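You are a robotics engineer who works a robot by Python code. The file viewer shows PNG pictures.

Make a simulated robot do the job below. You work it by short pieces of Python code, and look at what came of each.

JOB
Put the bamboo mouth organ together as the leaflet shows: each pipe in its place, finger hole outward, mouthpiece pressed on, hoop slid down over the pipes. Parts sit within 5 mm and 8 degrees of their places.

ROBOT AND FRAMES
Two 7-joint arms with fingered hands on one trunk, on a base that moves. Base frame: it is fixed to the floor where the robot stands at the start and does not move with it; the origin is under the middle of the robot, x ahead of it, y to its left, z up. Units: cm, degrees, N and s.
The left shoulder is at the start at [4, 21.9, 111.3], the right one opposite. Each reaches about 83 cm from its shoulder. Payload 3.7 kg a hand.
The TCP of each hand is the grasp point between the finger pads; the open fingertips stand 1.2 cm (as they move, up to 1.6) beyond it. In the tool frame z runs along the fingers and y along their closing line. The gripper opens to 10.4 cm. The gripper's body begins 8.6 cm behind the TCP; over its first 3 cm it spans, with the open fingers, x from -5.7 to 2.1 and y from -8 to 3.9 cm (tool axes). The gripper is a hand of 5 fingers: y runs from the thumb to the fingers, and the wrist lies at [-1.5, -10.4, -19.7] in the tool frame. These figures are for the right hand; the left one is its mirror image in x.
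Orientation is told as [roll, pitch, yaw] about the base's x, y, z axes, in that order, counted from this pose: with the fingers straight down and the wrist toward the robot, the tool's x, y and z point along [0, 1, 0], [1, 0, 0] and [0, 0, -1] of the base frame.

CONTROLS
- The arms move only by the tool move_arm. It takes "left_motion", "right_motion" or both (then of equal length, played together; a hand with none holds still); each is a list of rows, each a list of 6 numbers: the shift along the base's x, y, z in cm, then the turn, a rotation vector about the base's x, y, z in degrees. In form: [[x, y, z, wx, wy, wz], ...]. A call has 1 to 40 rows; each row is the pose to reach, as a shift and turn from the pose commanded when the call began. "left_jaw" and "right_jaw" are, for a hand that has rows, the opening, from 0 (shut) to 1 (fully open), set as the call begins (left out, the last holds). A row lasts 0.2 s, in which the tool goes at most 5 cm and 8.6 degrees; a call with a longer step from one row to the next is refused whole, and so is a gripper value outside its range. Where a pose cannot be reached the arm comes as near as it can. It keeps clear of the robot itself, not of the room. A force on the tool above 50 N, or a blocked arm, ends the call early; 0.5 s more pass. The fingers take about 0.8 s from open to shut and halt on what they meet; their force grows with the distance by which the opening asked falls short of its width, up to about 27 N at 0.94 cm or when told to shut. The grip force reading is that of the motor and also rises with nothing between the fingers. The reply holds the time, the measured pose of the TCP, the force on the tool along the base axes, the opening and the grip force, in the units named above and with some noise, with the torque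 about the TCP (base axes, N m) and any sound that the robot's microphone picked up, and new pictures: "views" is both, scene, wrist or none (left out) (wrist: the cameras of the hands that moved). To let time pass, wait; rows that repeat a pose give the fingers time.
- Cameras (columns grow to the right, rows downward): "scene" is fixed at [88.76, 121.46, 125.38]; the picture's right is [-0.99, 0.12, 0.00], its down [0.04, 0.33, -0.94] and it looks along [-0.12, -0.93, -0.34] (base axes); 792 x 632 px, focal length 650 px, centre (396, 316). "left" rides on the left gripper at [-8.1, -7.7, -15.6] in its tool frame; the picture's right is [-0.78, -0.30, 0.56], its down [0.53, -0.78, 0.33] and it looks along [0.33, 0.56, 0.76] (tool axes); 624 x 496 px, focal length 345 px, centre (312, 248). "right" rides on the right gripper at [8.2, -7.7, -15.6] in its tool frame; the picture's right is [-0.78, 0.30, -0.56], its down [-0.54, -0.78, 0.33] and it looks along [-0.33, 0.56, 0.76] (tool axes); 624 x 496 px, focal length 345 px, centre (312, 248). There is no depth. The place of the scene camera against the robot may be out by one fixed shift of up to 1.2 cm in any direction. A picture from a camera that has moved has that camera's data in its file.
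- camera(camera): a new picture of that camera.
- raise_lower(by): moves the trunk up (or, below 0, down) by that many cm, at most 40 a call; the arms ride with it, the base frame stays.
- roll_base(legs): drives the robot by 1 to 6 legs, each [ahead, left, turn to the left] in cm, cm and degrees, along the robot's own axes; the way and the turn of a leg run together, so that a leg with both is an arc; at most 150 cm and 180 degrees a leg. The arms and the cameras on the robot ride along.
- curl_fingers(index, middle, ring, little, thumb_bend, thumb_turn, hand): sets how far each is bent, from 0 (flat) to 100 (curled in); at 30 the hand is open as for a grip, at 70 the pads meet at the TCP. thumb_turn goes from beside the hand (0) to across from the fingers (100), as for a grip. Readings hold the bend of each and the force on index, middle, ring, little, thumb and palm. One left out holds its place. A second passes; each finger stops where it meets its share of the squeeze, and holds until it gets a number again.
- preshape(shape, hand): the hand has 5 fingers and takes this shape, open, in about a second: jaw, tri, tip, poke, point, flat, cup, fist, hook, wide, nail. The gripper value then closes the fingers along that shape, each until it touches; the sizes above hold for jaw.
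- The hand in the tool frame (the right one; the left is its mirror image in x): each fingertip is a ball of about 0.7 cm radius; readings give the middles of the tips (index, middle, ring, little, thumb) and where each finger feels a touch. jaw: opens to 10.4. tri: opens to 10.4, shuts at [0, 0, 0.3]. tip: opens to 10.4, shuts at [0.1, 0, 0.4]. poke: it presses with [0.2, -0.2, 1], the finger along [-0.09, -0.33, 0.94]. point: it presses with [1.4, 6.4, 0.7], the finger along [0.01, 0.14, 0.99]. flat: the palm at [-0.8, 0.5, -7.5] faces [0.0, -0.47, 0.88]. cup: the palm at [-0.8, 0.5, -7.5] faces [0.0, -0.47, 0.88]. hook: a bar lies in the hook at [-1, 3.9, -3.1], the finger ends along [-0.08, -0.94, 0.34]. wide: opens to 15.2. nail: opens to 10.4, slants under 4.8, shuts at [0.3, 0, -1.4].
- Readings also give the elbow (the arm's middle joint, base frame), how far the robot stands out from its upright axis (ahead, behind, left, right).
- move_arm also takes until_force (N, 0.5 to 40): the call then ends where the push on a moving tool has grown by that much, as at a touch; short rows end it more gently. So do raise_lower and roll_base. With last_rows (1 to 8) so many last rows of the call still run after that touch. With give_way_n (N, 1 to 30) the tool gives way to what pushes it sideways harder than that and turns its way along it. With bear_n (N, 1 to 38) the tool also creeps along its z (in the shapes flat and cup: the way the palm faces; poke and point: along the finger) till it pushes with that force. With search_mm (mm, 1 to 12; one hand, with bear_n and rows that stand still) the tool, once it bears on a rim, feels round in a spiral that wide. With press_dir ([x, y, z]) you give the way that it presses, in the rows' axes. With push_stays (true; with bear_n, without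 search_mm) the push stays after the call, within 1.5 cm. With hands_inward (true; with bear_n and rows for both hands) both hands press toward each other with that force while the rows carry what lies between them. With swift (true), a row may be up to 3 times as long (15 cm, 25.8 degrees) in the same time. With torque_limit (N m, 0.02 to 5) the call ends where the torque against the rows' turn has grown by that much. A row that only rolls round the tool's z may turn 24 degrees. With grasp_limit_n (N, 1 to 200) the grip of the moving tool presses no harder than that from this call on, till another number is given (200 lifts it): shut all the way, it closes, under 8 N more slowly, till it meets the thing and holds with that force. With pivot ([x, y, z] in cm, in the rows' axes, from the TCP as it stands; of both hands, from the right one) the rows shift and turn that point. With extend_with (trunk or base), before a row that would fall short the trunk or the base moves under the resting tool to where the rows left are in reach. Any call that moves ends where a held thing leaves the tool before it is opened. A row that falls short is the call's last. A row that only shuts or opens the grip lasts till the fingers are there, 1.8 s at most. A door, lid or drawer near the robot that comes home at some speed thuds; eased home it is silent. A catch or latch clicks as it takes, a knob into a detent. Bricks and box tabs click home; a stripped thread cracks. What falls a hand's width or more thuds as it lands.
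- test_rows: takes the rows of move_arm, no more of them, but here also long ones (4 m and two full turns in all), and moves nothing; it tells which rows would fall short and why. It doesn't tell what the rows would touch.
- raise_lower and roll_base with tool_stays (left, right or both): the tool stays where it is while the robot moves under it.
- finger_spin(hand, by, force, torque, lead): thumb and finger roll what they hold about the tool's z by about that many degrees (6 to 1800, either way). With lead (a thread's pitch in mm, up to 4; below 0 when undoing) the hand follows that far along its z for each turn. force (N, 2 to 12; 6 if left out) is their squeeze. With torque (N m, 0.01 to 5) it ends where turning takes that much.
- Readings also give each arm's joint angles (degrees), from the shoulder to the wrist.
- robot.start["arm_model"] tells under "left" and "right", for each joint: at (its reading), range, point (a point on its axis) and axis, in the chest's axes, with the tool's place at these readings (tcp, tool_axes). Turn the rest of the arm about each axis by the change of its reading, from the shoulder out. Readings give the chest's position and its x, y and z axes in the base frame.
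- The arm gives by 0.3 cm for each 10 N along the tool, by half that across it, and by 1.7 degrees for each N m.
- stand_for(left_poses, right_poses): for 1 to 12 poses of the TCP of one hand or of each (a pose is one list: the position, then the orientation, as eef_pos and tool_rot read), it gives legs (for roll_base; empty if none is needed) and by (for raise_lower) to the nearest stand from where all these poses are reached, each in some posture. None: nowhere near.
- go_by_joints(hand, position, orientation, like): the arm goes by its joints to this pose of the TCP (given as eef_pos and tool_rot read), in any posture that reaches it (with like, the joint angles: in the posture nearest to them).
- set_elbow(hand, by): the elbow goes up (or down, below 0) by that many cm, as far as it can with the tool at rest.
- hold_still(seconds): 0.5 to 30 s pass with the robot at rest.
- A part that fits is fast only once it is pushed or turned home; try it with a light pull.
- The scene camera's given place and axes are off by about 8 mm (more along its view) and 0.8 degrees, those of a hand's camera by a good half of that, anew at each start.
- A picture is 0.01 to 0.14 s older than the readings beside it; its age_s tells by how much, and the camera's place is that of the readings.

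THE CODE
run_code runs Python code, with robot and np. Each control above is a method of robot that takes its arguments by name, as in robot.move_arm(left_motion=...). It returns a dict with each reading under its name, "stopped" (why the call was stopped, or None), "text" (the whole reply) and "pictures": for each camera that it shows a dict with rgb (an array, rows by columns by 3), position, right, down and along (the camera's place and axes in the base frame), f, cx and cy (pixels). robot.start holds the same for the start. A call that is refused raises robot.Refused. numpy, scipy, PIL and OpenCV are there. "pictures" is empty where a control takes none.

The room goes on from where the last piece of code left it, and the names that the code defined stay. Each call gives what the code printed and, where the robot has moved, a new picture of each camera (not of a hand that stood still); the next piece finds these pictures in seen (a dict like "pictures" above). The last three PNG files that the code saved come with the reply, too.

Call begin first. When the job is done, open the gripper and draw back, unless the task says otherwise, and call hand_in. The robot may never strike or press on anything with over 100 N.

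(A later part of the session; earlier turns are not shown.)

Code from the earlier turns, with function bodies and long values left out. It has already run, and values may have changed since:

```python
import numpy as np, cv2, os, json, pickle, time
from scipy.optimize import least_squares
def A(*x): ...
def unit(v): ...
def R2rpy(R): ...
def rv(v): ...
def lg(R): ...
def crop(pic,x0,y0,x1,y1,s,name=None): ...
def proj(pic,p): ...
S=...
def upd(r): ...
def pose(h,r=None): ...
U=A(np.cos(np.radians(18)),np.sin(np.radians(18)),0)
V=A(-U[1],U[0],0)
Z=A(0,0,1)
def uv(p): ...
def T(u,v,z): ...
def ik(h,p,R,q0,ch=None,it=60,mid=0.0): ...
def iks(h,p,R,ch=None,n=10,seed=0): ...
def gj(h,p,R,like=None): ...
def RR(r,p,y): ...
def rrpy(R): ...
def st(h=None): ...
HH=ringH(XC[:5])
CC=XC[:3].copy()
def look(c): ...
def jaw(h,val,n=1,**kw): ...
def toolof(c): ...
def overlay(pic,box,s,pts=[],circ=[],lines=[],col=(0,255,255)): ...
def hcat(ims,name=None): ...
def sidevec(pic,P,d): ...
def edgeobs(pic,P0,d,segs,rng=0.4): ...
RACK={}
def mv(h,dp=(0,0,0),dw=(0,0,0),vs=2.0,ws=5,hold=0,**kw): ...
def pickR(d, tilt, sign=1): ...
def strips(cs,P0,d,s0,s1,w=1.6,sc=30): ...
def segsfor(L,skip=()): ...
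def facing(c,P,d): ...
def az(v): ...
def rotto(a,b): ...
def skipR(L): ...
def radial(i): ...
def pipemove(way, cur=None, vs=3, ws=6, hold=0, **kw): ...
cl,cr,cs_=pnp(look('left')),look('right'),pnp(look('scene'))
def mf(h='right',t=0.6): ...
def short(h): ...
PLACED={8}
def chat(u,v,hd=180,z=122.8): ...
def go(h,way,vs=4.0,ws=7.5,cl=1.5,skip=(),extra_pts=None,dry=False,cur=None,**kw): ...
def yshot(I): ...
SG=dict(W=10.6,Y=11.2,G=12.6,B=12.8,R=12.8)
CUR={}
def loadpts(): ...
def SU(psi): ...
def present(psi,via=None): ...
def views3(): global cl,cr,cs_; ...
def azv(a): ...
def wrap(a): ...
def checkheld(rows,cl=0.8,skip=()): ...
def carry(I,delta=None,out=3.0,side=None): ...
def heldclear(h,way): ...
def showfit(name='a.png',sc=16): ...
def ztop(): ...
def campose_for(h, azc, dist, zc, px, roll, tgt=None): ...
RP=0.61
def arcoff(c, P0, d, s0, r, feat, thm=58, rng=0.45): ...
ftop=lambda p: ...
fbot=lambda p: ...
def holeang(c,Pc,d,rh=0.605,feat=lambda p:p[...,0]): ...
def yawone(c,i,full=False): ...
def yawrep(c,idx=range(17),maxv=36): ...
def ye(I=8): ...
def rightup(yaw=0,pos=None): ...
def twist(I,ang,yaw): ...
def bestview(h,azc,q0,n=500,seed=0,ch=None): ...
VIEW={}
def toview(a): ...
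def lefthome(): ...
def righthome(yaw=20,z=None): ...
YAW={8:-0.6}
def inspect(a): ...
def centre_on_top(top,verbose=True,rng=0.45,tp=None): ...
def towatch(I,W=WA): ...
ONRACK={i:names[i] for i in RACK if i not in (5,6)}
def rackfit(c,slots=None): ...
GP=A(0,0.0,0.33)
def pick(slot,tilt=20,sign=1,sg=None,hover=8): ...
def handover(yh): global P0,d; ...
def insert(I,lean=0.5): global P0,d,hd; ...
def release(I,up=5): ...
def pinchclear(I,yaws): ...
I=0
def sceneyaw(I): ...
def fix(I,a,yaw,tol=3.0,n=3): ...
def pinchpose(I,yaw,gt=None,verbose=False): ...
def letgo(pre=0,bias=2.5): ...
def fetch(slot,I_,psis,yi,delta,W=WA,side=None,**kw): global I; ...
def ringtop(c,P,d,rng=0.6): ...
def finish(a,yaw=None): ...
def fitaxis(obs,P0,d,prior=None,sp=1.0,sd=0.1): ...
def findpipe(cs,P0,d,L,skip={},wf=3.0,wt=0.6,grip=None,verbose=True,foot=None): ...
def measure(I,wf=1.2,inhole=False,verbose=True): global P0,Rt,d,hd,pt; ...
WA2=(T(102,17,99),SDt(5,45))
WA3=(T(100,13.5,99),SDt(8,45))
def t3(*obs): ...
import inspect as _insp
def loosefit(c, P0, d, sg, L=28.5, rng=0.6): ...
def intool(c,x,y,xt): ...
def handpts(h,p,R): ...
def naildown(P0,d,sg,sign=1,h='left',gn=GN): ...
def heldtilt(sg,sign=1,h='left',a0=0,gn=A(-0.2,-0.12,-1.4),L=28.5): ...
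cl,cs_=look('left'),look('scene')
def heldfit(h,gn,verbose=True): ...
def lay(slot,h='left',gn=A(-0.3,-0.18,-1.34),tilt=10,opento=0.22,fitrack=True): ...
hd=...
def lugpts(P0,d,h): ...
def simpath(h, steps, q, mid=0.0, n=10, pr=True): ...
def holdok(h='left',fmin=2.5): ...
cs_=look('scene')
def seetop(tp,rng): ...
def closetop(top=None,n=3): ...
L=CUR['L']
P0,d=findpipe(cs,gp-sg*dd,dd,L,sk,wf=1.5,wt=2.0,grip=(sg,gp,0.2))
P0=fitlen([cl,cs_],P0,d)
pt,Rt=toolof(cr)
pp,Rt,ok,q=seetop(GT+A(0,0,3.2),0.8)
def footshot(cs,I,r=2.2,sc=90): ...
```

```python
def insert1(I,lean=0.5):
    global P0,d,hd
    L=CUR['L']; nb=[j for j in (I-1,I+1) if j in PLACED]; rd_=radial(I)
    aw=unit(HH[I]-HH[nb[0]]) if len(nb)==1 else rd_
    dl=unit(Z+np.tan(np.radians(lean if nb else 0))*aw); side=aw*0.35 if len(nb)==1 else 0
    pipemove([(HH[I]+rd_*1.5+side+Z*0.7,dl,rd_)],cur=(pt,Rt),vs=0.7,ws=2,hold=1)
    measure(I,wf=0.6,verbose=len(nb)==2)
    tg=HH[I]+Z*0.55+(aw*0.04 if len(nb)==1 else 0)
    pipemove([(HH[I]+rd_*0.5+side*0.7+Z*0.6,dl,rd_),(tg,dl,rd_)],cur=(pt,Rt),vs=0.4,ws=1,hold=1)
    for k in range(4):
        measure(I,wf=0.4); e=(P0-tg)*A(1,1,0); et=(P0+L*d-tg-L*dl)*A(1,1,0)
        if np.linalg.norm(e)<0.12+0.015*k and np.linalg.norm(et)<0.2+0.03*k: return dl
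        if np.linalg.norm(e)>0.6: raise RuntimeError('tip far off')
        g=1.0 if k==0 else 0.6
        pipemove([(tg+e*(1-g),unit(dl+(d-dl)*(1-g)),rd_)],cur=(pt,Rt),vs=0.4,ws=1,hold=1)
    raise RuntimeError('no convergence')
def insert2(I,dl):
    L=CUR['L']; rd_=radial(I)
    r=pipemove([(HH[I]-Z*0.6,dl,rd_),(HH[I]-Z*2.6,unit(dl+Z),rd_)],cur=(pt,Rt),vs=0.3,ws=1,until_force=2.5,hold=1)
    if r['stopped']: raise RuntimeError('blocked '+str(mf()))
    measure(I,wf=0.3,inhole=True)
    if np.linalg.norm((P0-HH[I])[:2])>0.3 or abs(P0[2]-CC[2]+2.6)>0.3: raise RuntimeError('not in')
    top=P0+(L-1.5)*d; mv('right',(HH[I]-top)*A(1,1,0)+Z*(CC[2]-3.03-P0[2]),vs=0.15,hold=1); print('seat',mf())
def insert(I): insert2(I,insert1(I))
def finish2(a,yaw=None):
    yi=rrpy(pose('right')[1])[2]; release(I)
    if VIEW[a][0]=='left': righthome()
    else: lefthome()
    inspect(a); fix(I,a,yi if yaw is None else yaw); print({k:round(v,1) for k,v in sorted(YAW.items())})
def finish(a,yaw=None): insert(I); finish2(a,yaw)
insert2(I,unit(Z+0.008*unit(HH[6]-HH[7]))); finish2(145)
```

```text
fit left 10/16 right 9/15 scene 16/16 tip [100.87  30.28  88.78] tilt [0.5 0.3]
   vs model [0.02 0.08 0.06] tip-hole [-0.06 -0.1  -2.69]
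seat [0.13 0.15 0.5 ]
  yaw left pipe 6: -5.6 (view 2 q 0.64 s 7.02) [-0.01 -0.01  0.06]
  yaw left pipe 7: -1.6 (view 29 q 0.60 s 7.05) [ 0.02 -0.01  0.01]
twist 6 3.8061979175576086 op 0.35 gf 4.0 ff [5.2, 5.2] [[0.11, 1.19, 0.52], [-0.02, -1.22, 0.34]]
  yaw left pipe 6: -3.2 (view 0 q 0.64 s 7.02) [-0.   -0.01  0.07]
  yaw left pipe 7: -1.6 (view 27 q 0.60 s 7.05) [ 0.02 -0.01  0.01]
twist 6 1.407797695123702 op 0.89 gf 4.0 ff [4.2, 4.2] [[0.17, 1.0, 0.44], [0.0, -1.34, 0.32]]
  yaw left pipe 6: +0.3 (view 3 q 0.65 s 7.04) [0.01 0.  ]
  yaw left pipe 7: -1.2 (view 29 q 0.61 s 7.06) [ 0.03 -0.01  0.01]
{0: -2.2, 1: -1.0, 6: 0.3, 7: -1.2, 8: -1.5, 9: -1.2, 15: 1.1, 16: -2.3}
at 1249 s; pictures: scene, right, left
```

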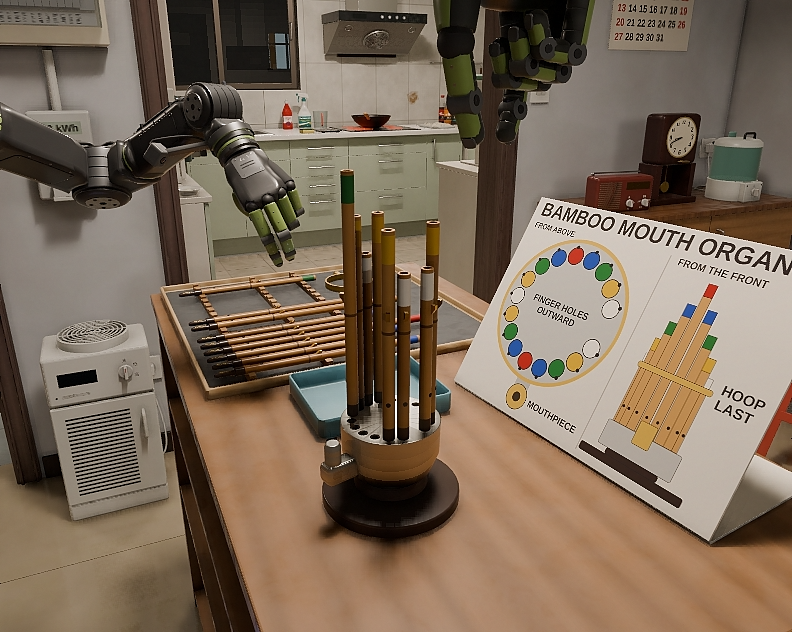

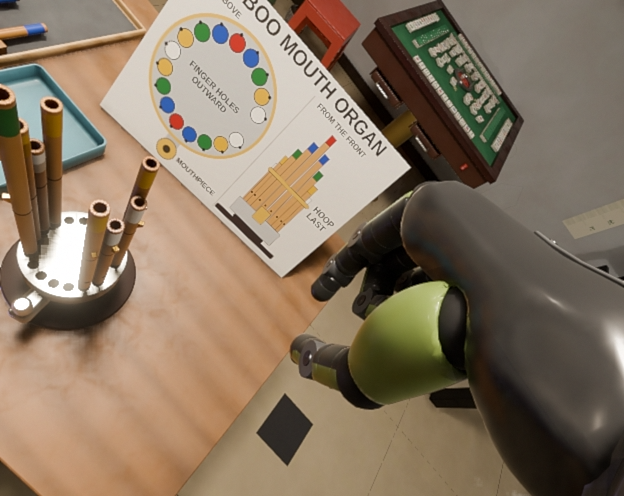

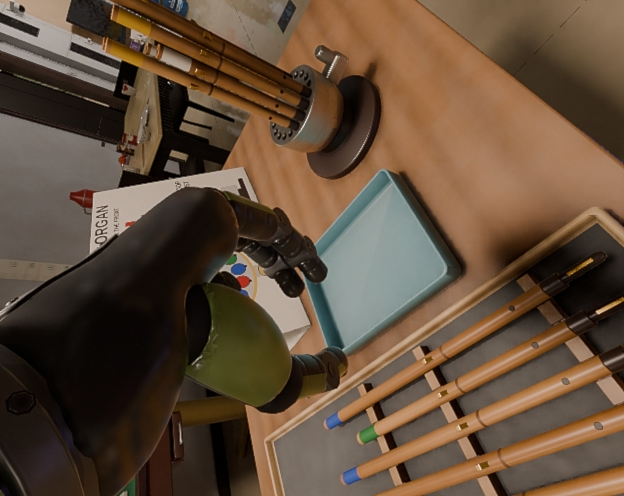

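```python
fetch(2,2,[0,-10,-20],60,60,W=WA2)
```

```text
pinch clearance [(45, 2.5), (60, 1.9), (75, 1.4)]
pick off [ 0.18 -0.16  2.84] dz 0.16 own 0.00 n 7/5
pick off [-0.01  0.01  0.75] dz 0.13 own 0.02 n 6/5
left op 0.96 gf 8.7 ff [5.1, 3.5, 8.7] [[-0.9, 1.03, 0.37], [0.83, 1.2, 0.26], [-0.01, -1.03, 0.31]]
OFF by 0.51 0.2 ["left joints allow a turn about the tool's z of: [100.0, -80.0]"]
left uv [101.18  12.9  104.93] rpy [ 89.9  -0.1 -89.8] F [-0.9 -0.2  0. ] op 0.88 q [ -2   2 -36 128   2 -35 -91] elb [141. -13.  91.]
fit left 8/8 right 9/9 scene 17/17 tip [101.22  12.7   92.39] tilt [-0.8  1.1]
top in tool [0.11 0.17 5.08] seen [0.17 0.12 5.08] 0.89 True
pinch [ 0.12 -0.1  -1.15] -> [ 0.16 -0.25 -1.15] 0.82 op 0.83 gf 6.1 ff [5.4, 5.5] [[0.15, 0.87, 0.4], [-0.01, -1.43, 0.25]]
 hole az 155.5 view -3 q 0.59 s 6.99 n 7
fit left 10/10 right 16/17 scene 19/19 tip [101.99  12.41  92.47] tilt [-2.6  1.1]
 hole az 156.0 view -5 q 0.59 s 6.98 n 8
top in tool [ 0.1  -0.12 -1.3 ]
turn 71 arc 122
right uv [102.51  37.58 119.42] rpy [-1.  -2.5 68.6] F [ 0.6  0.1 -0.7] op 0.89 q [109  70 -84  98 123 -80 -36] elb [130.  60. 127.]
op 0.89 gf 6.6 ff [6.0, 6.1] [[0.15, 0.87, 0.4], [0.12, -1.29, 0.17]]
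fit left 7/17 right 16/17 scene 11/19 tip [102.98  37.87  92.35] tilt [-0.1 -0.4]
   vs model [0.18 0.25 0.04] tip-hole [3.28 0.04 0.86]
at 1290 s; pictures: scene, right, left, a.png
```

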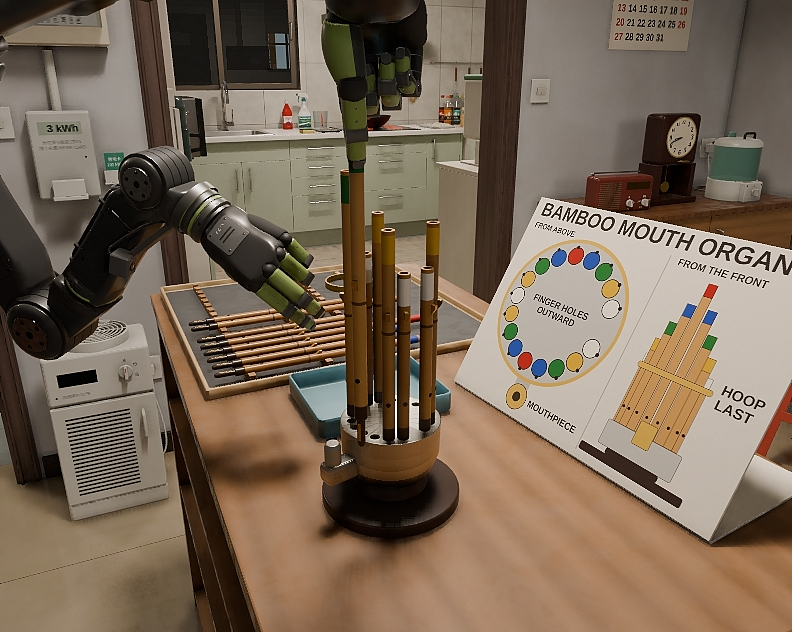

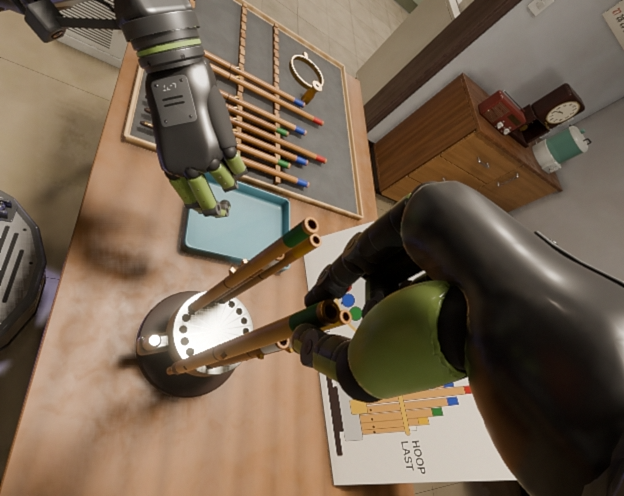

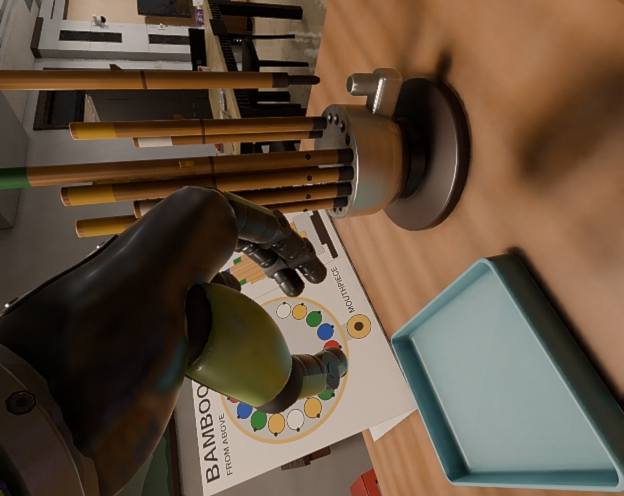

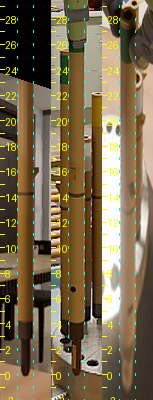

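```python
try: dl=insert1(I)
finally: hcat(footshot([cl,cs_,cr],I),'a.png'); hcat(strips([cl,cs_,cr],P0,d,-2,CUR['L']+1,2.0,18),'b.png')
```

```text
fit left 6/18 right 16/17 scene 13/19 tip [100.68  35.16  91.98] tilt [0.3 0.3]
   vs model [ 0.06 -0.04  0.07] tip-hole [-0.26 -0.33  0.53]
fit left 3/18 right 1/17 scene 12/19 tip [100.78  35.53  92.16] tilt [ 0.3 -0.1]
   vs model [ 0.09 -0.11 -0.08] tip-hole [ 0.08 -0.13  0.55]
at 1293 s; pictures: scene, right, a.png, b.png
```

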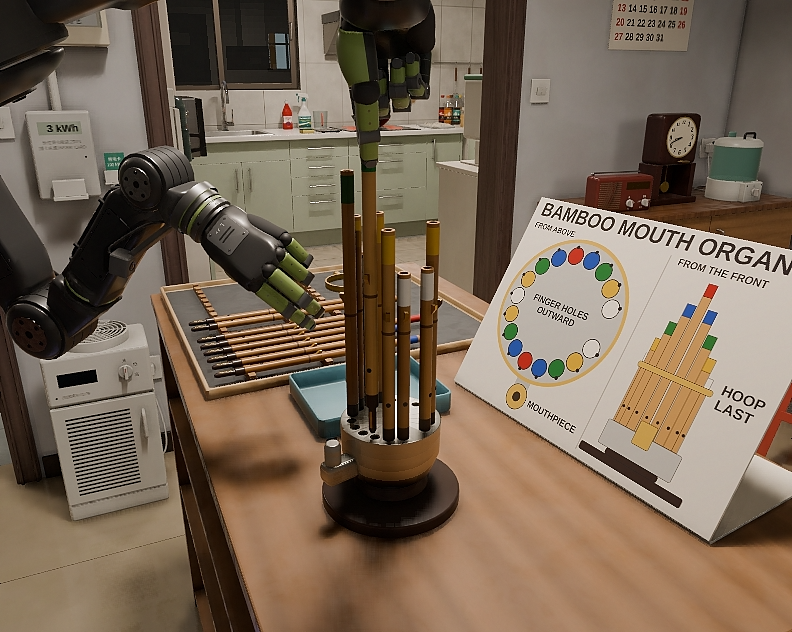

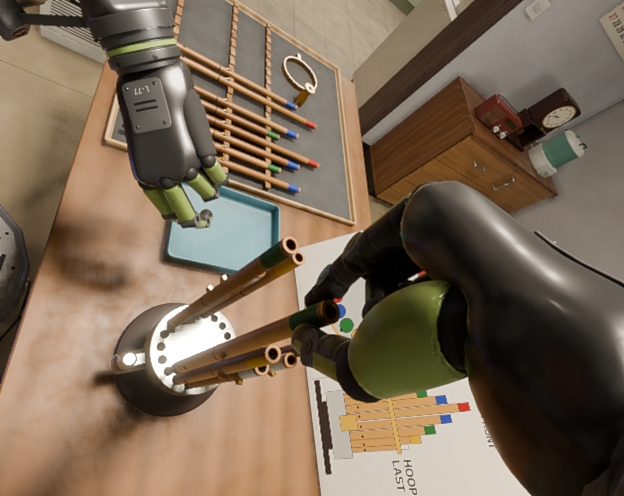

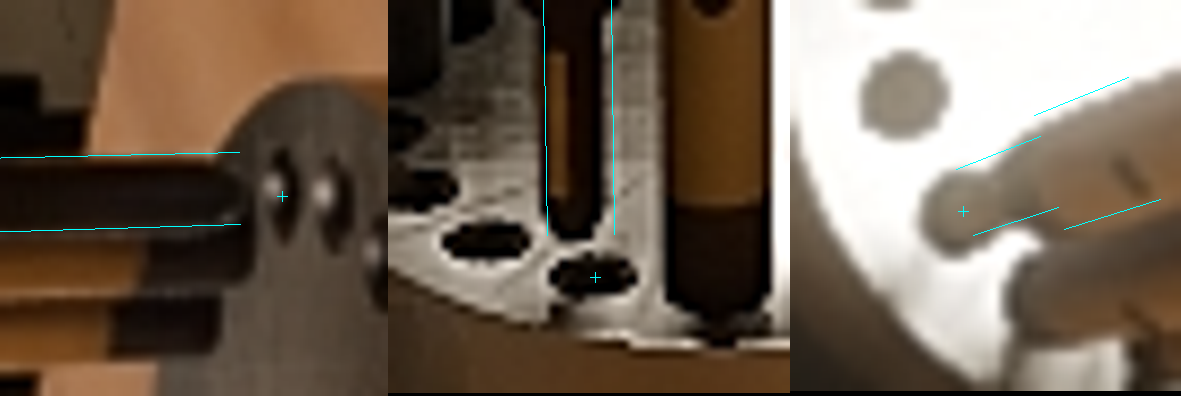

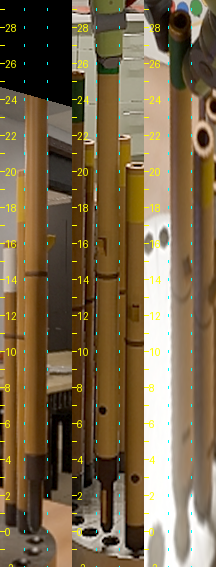

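```python
mf('right',1.0); measure(I,wf=0.4); measure(I,wf=0.4)
print([round(az(facing(c,P0,d))) for c in (cl,cs_,cr)])
for c in (cl,cs_,cr):
    ob=edgeobs(c,P0,d,segsfor(CUR['L'],skipR(CUR['L']).get(c['cam'],())),0.25); print(c['cam'],uv(ob[0]['n']).round(2),[(round(o['s']),round(o['c'],2)) for o in ob])
hcat(footshot([cl,cs_,cr],I),'a.png')
```

```text
fit left 7/18 right 5/18 scene 12/18 tip [100.7   35.59  92.1 ] tilt [ 0.5 -0.1]
   vs model [-0.08  0.05  0.  ] tip-hole [ 0.06 -0.04  0.57]
fit left 8/18 right 10/18 scene 13/19 tip [100.69  35.6   92.1 ] tilt [ 0.6 -0.1]
   vs model [-0.01  0.01  0.  ] tip-hole [ 0.06 -0.02  0.58]
[127, -113, -158]
left [-0.8  -0.6   0.01] [(1, np.float64(0.07)), (2, np.float64(0.07)), (4, np.float64(0.05)), (5, np.float64(-0.1)), (6, np.float64(0.07)), (8, np.float64(0.04)), (9, np.float64(0.05)), (10, np.float64(0.05)), (11, np.float64(-0.06)), (13, np.float64(0.03)), (14, np.float64(0.05)), (15, np.float64(0.03)), (16, np.float64(0.04)), (18, np.float64(0.06)), (19, np.float64(0.07)), (20, np.float64(-0.05)), (21, np.float64(-0.05)), (23, np.float64(0.03))]
scene [ 0.92 -0.38 -0.01] [(1, np.float64(0.0)), (2, np.float64(-0.01)), (4, np.float64(-0.01)), (5, np.float64(0.02)), (6, np.float64(0.08)), (8, np.float64(0.07)), (9, np.float64(0.05)), (10, np.float64(0.08)), (11, np.float64(0.24)), (13, np.float64(0.06)), (14, np.float64(0.07)), (15, np.float64(0.04)), (16, np.float64(-0.04)), (18, np.float64(-0.03)), (19, np.float64(-0.04)), (20, np.float64(-0.02)), (21, np.float64(-0.01)), (23, np.float64(0.04)), (24, np.float64(0.04))]
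right [ 0.37 -0.93 -0.01] [(1, np.float64(-0.04)), (2, np.float64(0.13)), (4, np.float64(-0.07)), (5, np.float64(-0.09)), (6, np.float64(-0.08)), (8, np.float64(-0.07)), (9, np.float64(-0.07)), (10, np.float64(-0.06)), (11, np.float64(-0.06)), (13, np.float64(-0.05)), (14, np.float64(-0.04)), (15, np.float64(-0.05)), (16, np.float64(-0.05)), (18, np.float64(-0.03)), (19, np.float64(-0.02)), (20, np.float64(-0.02)), (21, np.float64(0.02)), (23, np.float64(0.02))]
at 1294 s; pictures: scene, a.png
```

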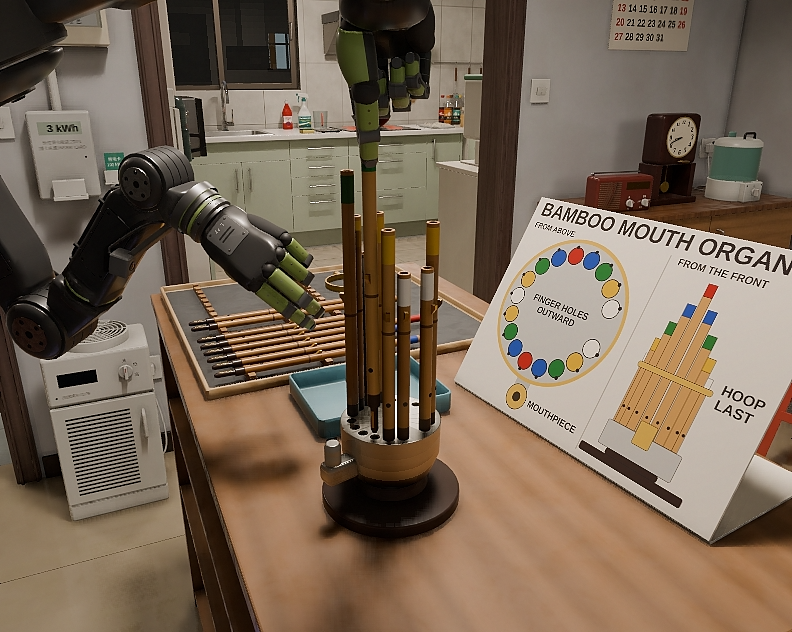

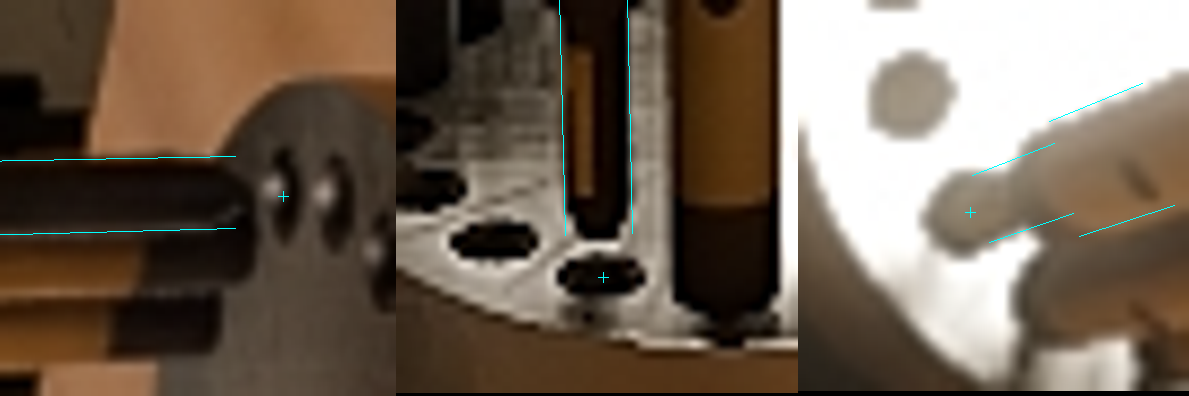

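```python
_measure2=measure
def measure(I,**kw):
    mf('right',0.7); return _measure2(I,**kw)
insert2(I,dl); finish2(-140,yaw=50)
```

```text
fit left 0/16 right 14/14 scene 15/16 tip [100.75  35.66  88.95] tilt [-0.1 -0.2]
   vs model [-0.06 -0.07  0.03] tip-hole [ 0.14 -0.02 -2.54]
seat [-0.3   0.05  1.17]
  yaw right pipe 1: -2.1 (view -31 q 0.61 s 6.92) [ 0.01  0.04 -0.  ]
  yaw right pipe 2: -1.5 (view -5 q 0.69 s 6.93) [ 0.   -0.   -0.01]
{0: -2.2, 1: -2.1, 2: -1.5, 6: 0.3, 7: -1.2, 8: -1.5, 9: -1.2, 15: 1.1, 16: -2.3}
at 1312 s; pictures: scene, right, left
```

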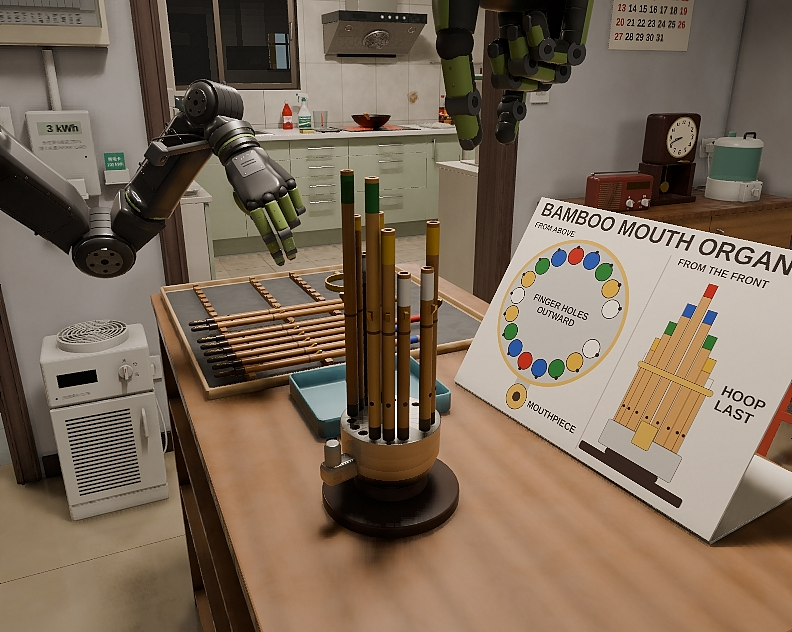

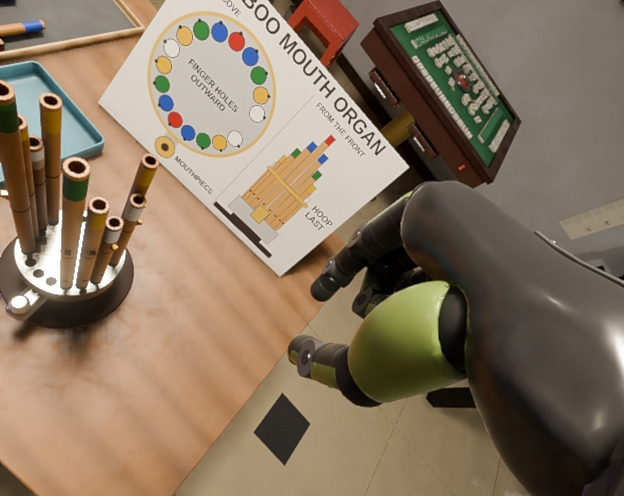

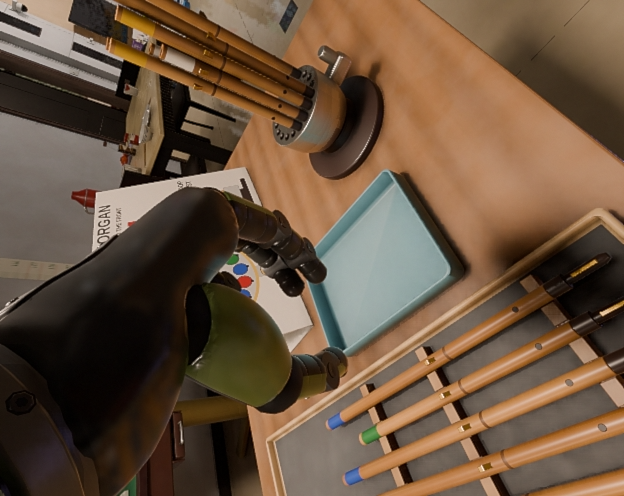

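```python
def best(h,p,R,ch,sg6):
    o=[(m,q) for m,q in iks(h,p,R,ch=ch,n=14) if q[5]*sg6>0 and q[1]<90]
    return (round(o[0][0]),np.round(o[0][1]).astype(int).tolist()) if o else None
for v0 in (9,22):
    ch=chat(146,v0,180,122.8)
    for sl in (1,5,11,13,16):
        P_,d_=RACK[sl]; Rp=pickR(d_,20,-1); p=P_+12.8*d_-Rp@GP
        print(v0,sl,best('left',p,Rp,ch,-1),best('left',p+Z*7,Rp,ch,-1),'|',best('left',p,Rp,ch,1))
print({k:(uv(v[0]).round(2).tolist()) for k,v in RACK.items()})
```

```text
9 1 (39, [57, 61, -70, 62, 63, -76, 94]) (38, [84, 66, -100, 68, 76, -77, 97]) | (43, [66, 62, -85, 62, -110, 72, -84])
9 5 (15, [36, 0, 35, 81, -35, -100, 50]) (25, [71, 63, -80, 86, 66, -90, 115]) | (42, [79, 59, -105, 81, -108, 73, -60])
9 11 (6, [28, -12, 13, 90, -36, -109, 70]) None | (34, [80, 42, -106, 90, -108, 81, -35])
9 13 (3, [26, -14, 5, 89, -35, -112, 78]) None | (33, [82, 34, -108, 89, -106, 82, -29])
9 16 None None | (30, [80, 21, -106, 84, -104, 85, -22])
22 1 None (16, [73, 52, -67, 18, 63, -74, 58]) | None
22 5 (47, [75, 62, -100, 59, 78, -67, 95]) (31, [64, 65, -68, 66, 64, -84, 92]) | (42, [78, 61, -105, 59, -100, 65, -85])
22 11 (15, [35, -7, 35, 85, -40, -100, 51]) (8, [48, -15, 46, 91, -57, -100, 38]) | (40, [79, 56, -105, 85, -109, 75, -53])
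22 13 (23, [57, 50, -72, 89, 56, -92, 128]) (25, [82, 54, -96, 94, 72, -90, 133]) | (38, [81, 50, -108, 89, -108, 77, -44])
22 16 (5, [27, -13, 11, 90, -36, -110, 72]) None | (34, [81, 40, -107, 90, -108, 81, -33])
{0: [110.5, -47.63, 84.2], 1: [110.5, -44.73, 84.2], 2: [110.5, -41.68, 84.2], 3: [110.5, -38.78, 84.2], 4: [110.5, -35.88, 84.2], 5: [110.5, -32.98, 84.2], 6: [110.5, -30.08, 84.2], 8: [110.5, -24.28, 84.2], 9: [110.5, -21.38, 84.2], 11: [110.5, -15.58, 84.2], 12: [110.5, -12.68, 84.2], 13: [110.5, -9.78, 84.2], 14: [110.5, -6.88, 84.2], 15: [110.5, -3.98, 84.2], 16: [110.5, -1.08, 84.2]}
at 1312 s; pictures: none, as the robot has not moved
```

```python
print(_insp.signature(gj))
go('left',[(T(100,-24,106),RR(0,20,-70))]); st('left')
def flip(to):
    # to=-1: reversed hand (thumb to the right); to=+1: usual hand
    p=T(100,-24,106); R=pickR(-U,20,to); like=[80,50,-105,90,-108,80,-45] if to<0 else [45,35,-30,90,55,-100,-75]
    q,e,an=ik('left',p,R,A(like,float) if False else np.array(like,float)); print(q.round(),e,an)
    r=upd(robot.go_by_joints(hand='left',position=[float(x) for x in p],orientation=[float(x) for x in R2rpy(R)],like=[float(x) for x in q])); print(r['stopped']); st('left')
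flip(-1)
```

```text
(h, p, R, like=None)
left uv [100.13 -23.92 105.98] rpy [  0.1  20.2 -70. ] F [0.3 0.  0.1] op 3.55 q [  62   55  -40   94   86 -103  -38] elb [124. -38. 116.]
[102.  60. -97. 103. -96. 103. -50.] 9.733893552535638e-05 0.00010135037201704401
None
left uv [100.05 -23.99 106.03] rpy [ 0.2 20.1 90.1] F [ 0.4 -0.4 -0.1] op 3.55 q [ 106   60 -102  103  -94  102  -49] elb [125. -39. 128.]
at 1320 s; pictures: scene, left
```

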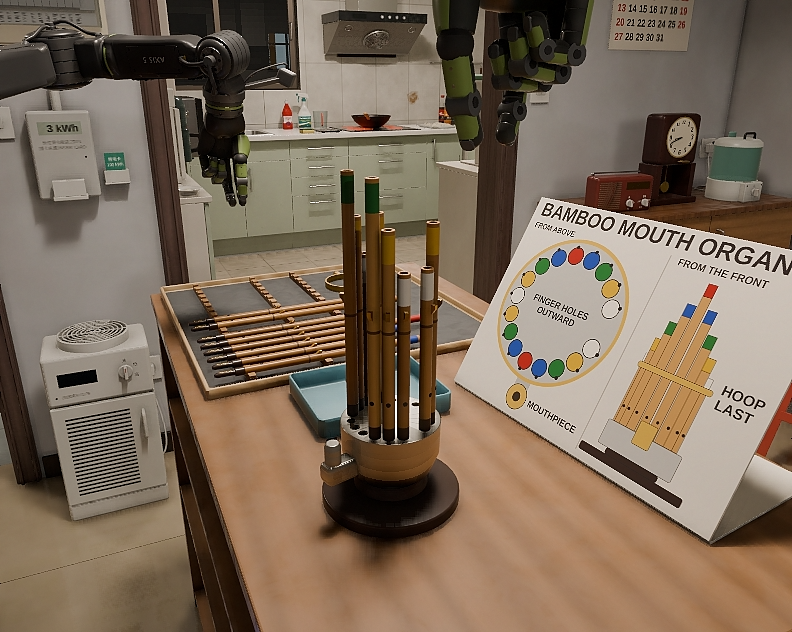

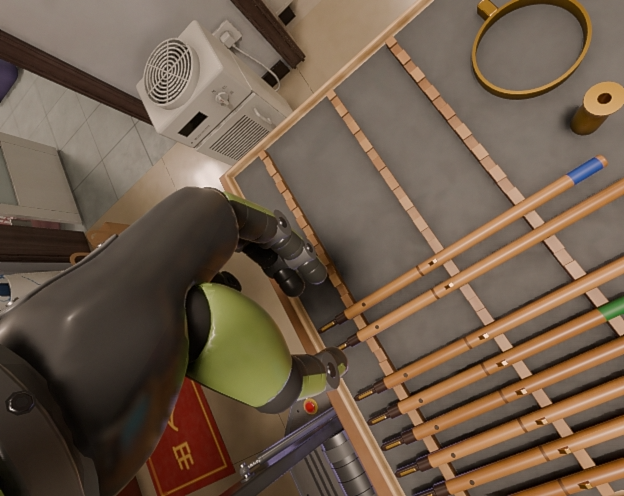

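```python
pick(11,sign=-1); print(short('left'),S['last'].get('left_touch')); st('left')
```

```text
pick off [-0.06 -0.2   2.94] dz 0.12 own -0.00 n 8/6
pick off [0.   0.01 0.73] dz 0.14 own -0.01 n 7/6
left op 1.17 gf 9.0 ff [3.8, 3.4, 7.3] [[-0.76, 1.14, 0.39], [0.95, 1.12, 0.42], [-0.02, -1.27, 0.16]]
op 0.94 gf 9.0 ff [3.4, 3.9, 7.0] [[-0.95, 1.13, 0.38], [0.95, 1.12, 0.42], [-0.02, -1.27, 0.16]] [[-0.96, 0.58, 0.42], [0.9, 0.57, 0.22], None, None, [0.03, -0.66, 0.27]]
left uv [ 97.7  -16.21  90.15] rpy [ 0.1 19.7 90.6] F [ 0.4 -0.1 -0.2] op 0.94 q [  87   45 -106   96 -105   86  -35] elb [118. -34. 122.]
at 1332 s; pictures: scene, left
```

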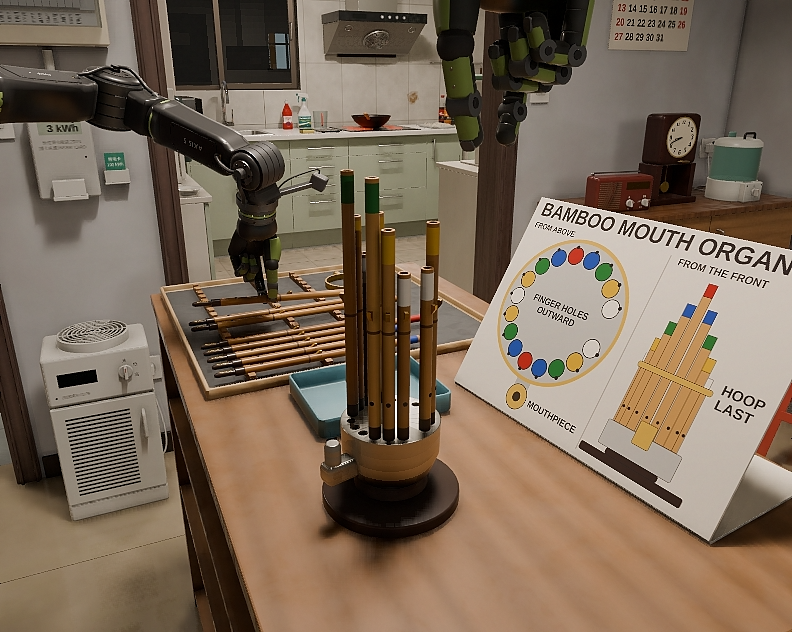

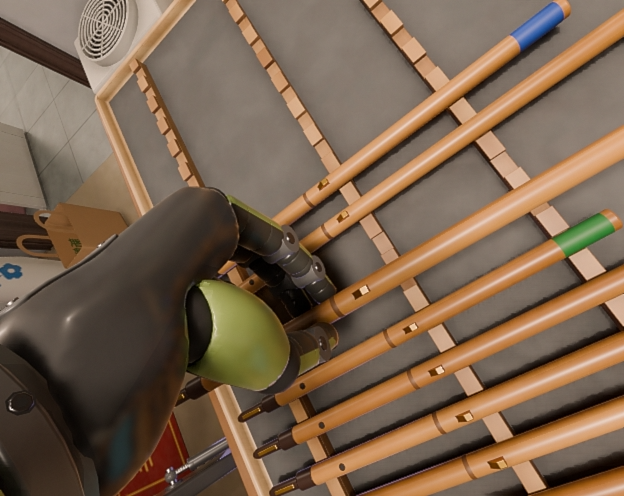

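```python
def ownline(c,P0,d,Rt,sg):
    # correct the held pipe's line along tool y from the hand camera
    for r_ in (0.5,0.2):
        ob=[o for o in edgeobs(c,P0,d,[(s,s+1.0,RP) for s in np.arange(4.6,CUR['L']-1.5,1.0)],r_) if o['q']>0.9 and abs(o['w']-1.23)<0.2]
        if len(ob)<4: raise RuntimeError('own line not seen')
        hn=Rt[:,1]
        so=least_squares(lambda z:[(z[0]+z[1]*(o['s']-sg))*(hn@o['n'])-o['c'] for o in ob],[0,0],loss='soft_l1',f_scale=0.03)
        a,b=so.x; Pg=P0+sg*d+a*hn; d=unit(d+b*hn); P0=Pg-sg*d
    return P0,d
def lay2(slot,du=0.0,tilt=20,back=0.0,zc=None):
    h='left'; L,sg,sign=CUR['L'],CUR['sg'],CUR['sign']; Pr,dr=RACK[slot]; Pr=Pr-dr*du
    mf(h,0.5); P0,d,pt,Rt,c=heldfit(h,GP); dt=Rt.T@d; print(' dt',dt.round(3),'g',(Rt.T@(P0+sg*d-pt)).round(2))
    if abs(dt[2])>0.06: raise RuntimeError('sagging')
    Rp=pickR(dr,tilt,sign); Rn=rv(rotto(Rp@dt,dr))@Rp; tg=Pr+sg*dr-Rn@GP; z0=zc or pt[2]
    go(h,[(A(pt[0],pt[1],z0)+U*back,Rt),(A(tg[0],tg[1],z0)+U*back,Rn)]+([(A(tg[0],tg[1],z0-1),Rn)] if back else [])+[(tg+Z*2.2,Rn)],vs=1.8,ws=4,cl=-2.5)
    for hz in (1.0,0.7):
        mf(h,0.5); c=look(h); pt,Rt=toolof(c); g=pt+Rt@GP; P0,d=ownline(c,g-sg*Rt@dt,Rt@dt,Rt,sg); dt=Rt.T@d; g=Rt.T@(P0+sg*d-pt)
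        (dv,dz),R_,res=rackfit(c); Pc=Pr+V*dv+Z*dz
        print(' rack dv %.2f dz %.2f n %d'%(dv,dz,len(R_)),'tip',uv(P0-Pc).round(2),'top',uv(P0+L*d-Pc-L*dr).round(2))
        if abs(dv)>0.4 or abs(dz-0.13)>0.3: raise RuntimeError('rack fit odd')
        Rn=rv(rotto(d,dr))@Rt; mv(h,Pc+sg*dr+Z*hz-Rn@g-pt,dw=lg(Rn@Rt.T),vs=0.5,ws=1.5,hold=1)
    r=mv(h,-Z*0.85,vs=0.17,until_force=1.2,hold=1)
    c=look(h); pt,Rt=toolof(c); P0,d=ownline(c,pt+Rt@g-sg*Rt@dt,Rt@dt,Rt,sg); e0,e1=uv(P0+5*d-Pc-5*dr),uv(P0+25*d-Pc-25*dr); print(' laid',e0.round(2),e1.round(2),short(h))
    if max(abs(e0[1]),abs(e1[1]))>0.4 or max(e0[2],e1[2])>0.45: raise RuntimeError('not in the notches')
    return slot
def laid(slot):
    jaw('left',0.155,n=3); p,R=pose('left'); mv('left',-R[:,2]*2.5,vs=0.6); mv('left',Z*2,vs=2); ONRACK[slot]=CUR['col']; CUR.clear()
    c=look('left'); (dv,dz),R_,res=rackfit(c); print(' after',[(int(a[0]),round(float(b),2)) for a,b in zip(R_,res)])
lay2(6,du=0.4,back=2.0,zc=90.8)
crop(look('left'),150,100,624,496,2.5).save('a.png')
```

```text
fit left 11/12 right 0/0 scene 11/14 tip [110.61 -15.93  90.41] tilt [-57.2   0.5]
 dt [-1.    0.    0.05] g [ 0.02 -0.15  0.29]
 rack dv 0.03 dz 0.17 n 2 tip [-0.07 -0.1   2.12] top [-0.08  0.26  2.36]
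 rack dv -0.05 dz 0.15 n 2 tip [0.07 0.11 1.01] top [ 0.07 -0.16  1.  ]
STOPPED stopped in row 6 (left hand): the force on the tool changed by as much as was asked; the commanded pose now lies on the row's line, as far along as the tool got
 laid [-0.16  0.06  0.06] [-0.16  0.14  0.05] op 0.84 gf 9.0 ff [3.8, 3.2, 7.4] [[-0.95, 1.13, 0.38], [0.95, 1.12, 0.42], [0.0, -1.2, 0.29]]
at 1341 s; pictures: scene, left, a.png
```

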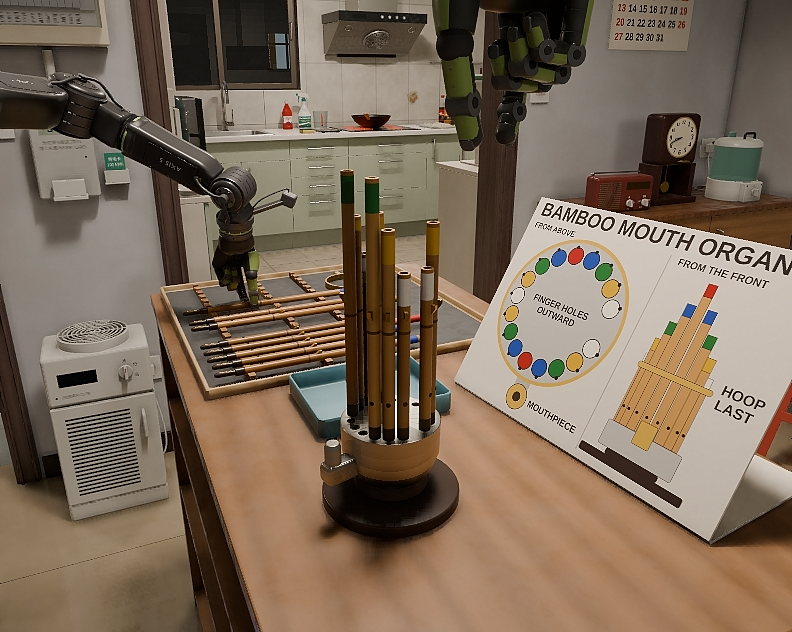

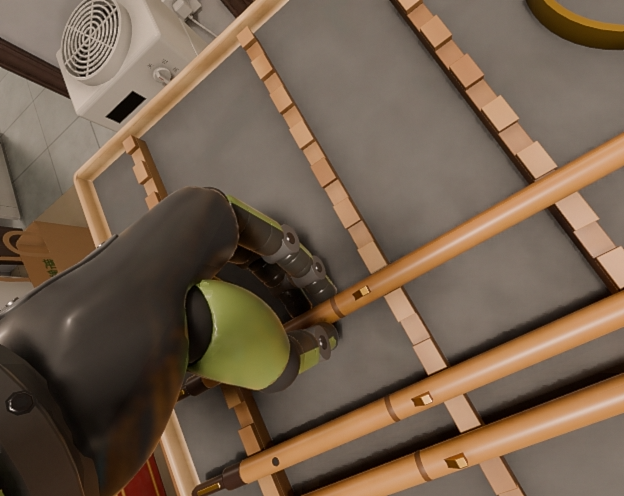

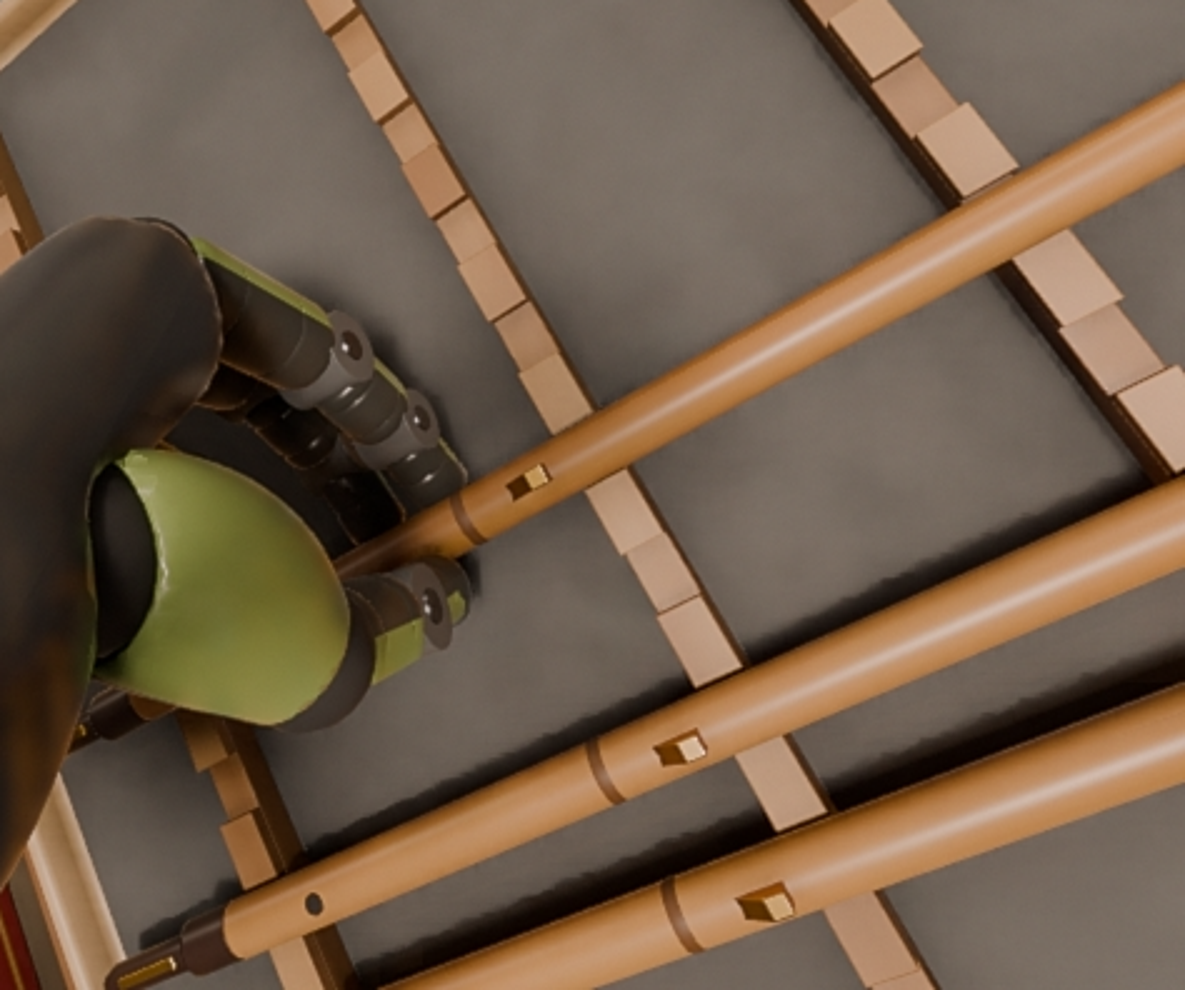

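```python
laid(6); RACK[6]=(RACK[6][0]-RACK[6][1]*0.25,RACK[6][1])
SG['B']=13.6; SG['R']=19.5
pick(12,sign=-1,hover=3); lay2(4); laid(4)
```

```text
after [(8, -0.02), (9, -0.0), (6, 0.02)]
pick off [-0.19  0.09  2.85] dz -0.00 own -0.00 n 8/7
pick off [ 0.12 -0.07  0.8 ] dz 0.04 own -0.01 n 7/7
left op 0.58 gf 8.3 ff [4.5, 4.6, 8.9] [[-0.88, 1.04, 0.38], [0.75, 1.18, 0.41], [-0.04, -1.11, 0.32]]
fit left 10/10 right 0/0 scene 3/7 tip [110.41 -13.29  88.45] tilt [-57.    0.4]
 dt [-0.99 -0.05 -0.09] g [0.06 0.04 0.49]
Traceback (most recent call last):
  File "code159", line 4, in <module>
    pick(12,sign=-1,hover=3); lay2(4); laid(4)
                              ~~~~^^^
  File "code158", line 14, in lay2
    if abs(dt[2])>0.06: raise RuntimeError('sagging')
                        ^^^^^^^^^^^^^^^^^^^^^^^^^^^^^
RuntimeError: sagging
at 1357 s; pictures: scene, left
```

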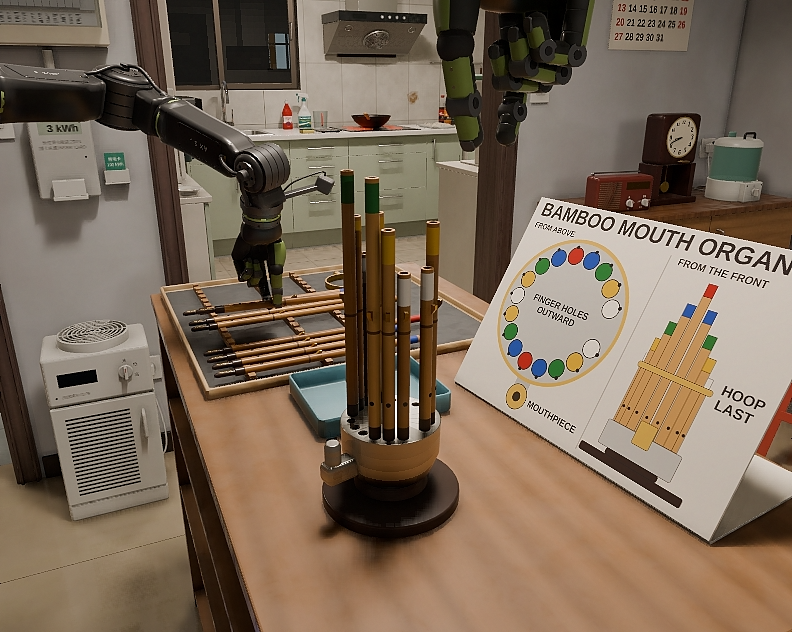

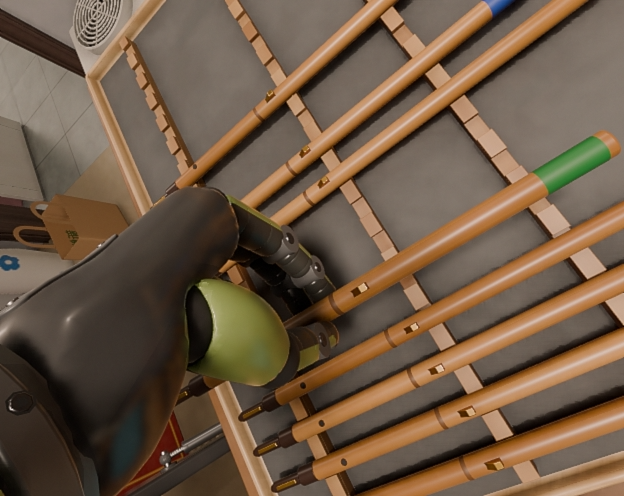

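```python
def shift_lay(dst,**kw):
    CUR.pop('dt',None); p,R=pose('left'); mv('left',Z*(95.5-p[2]),vs=1.5); lay2(dst,zc=kw.pop('zc',91),**kw); laid(dst)
shift_lay(4)
```

```text
fit left 11/11 right 0/0 scene 7/12 tip [110.41 -13.14  95.7 ] tilt [-57.2  -0.5]
 dt [-1.    0.01  0.04] g [0.01 0.05 0.5 ]
 rack dv -0.01 dz 0.15 n 1 tip [-0.07  0.25  1.98] top [-0.07  0.33  2.09]
 rack dv -0.03 dz 0.14 n 1 tip [ 0.07 -0.1   0.77] top [ 0.07 -0.08  0.89]
 laid [ 0.03  0.07 -0.05] [ 0.03  0.04 -0.27] op 0.57 gf 8.6 ff [4.4, 4.4, 8.9] [[-0.88, 1.04, 0.38], [0.75, 1.18, 0.41], [-0.04, -1.11, 0.32]]
 after [(6, -0.02), (4, 0.02)]
at 1372 s; pictures: scene, right, left
```

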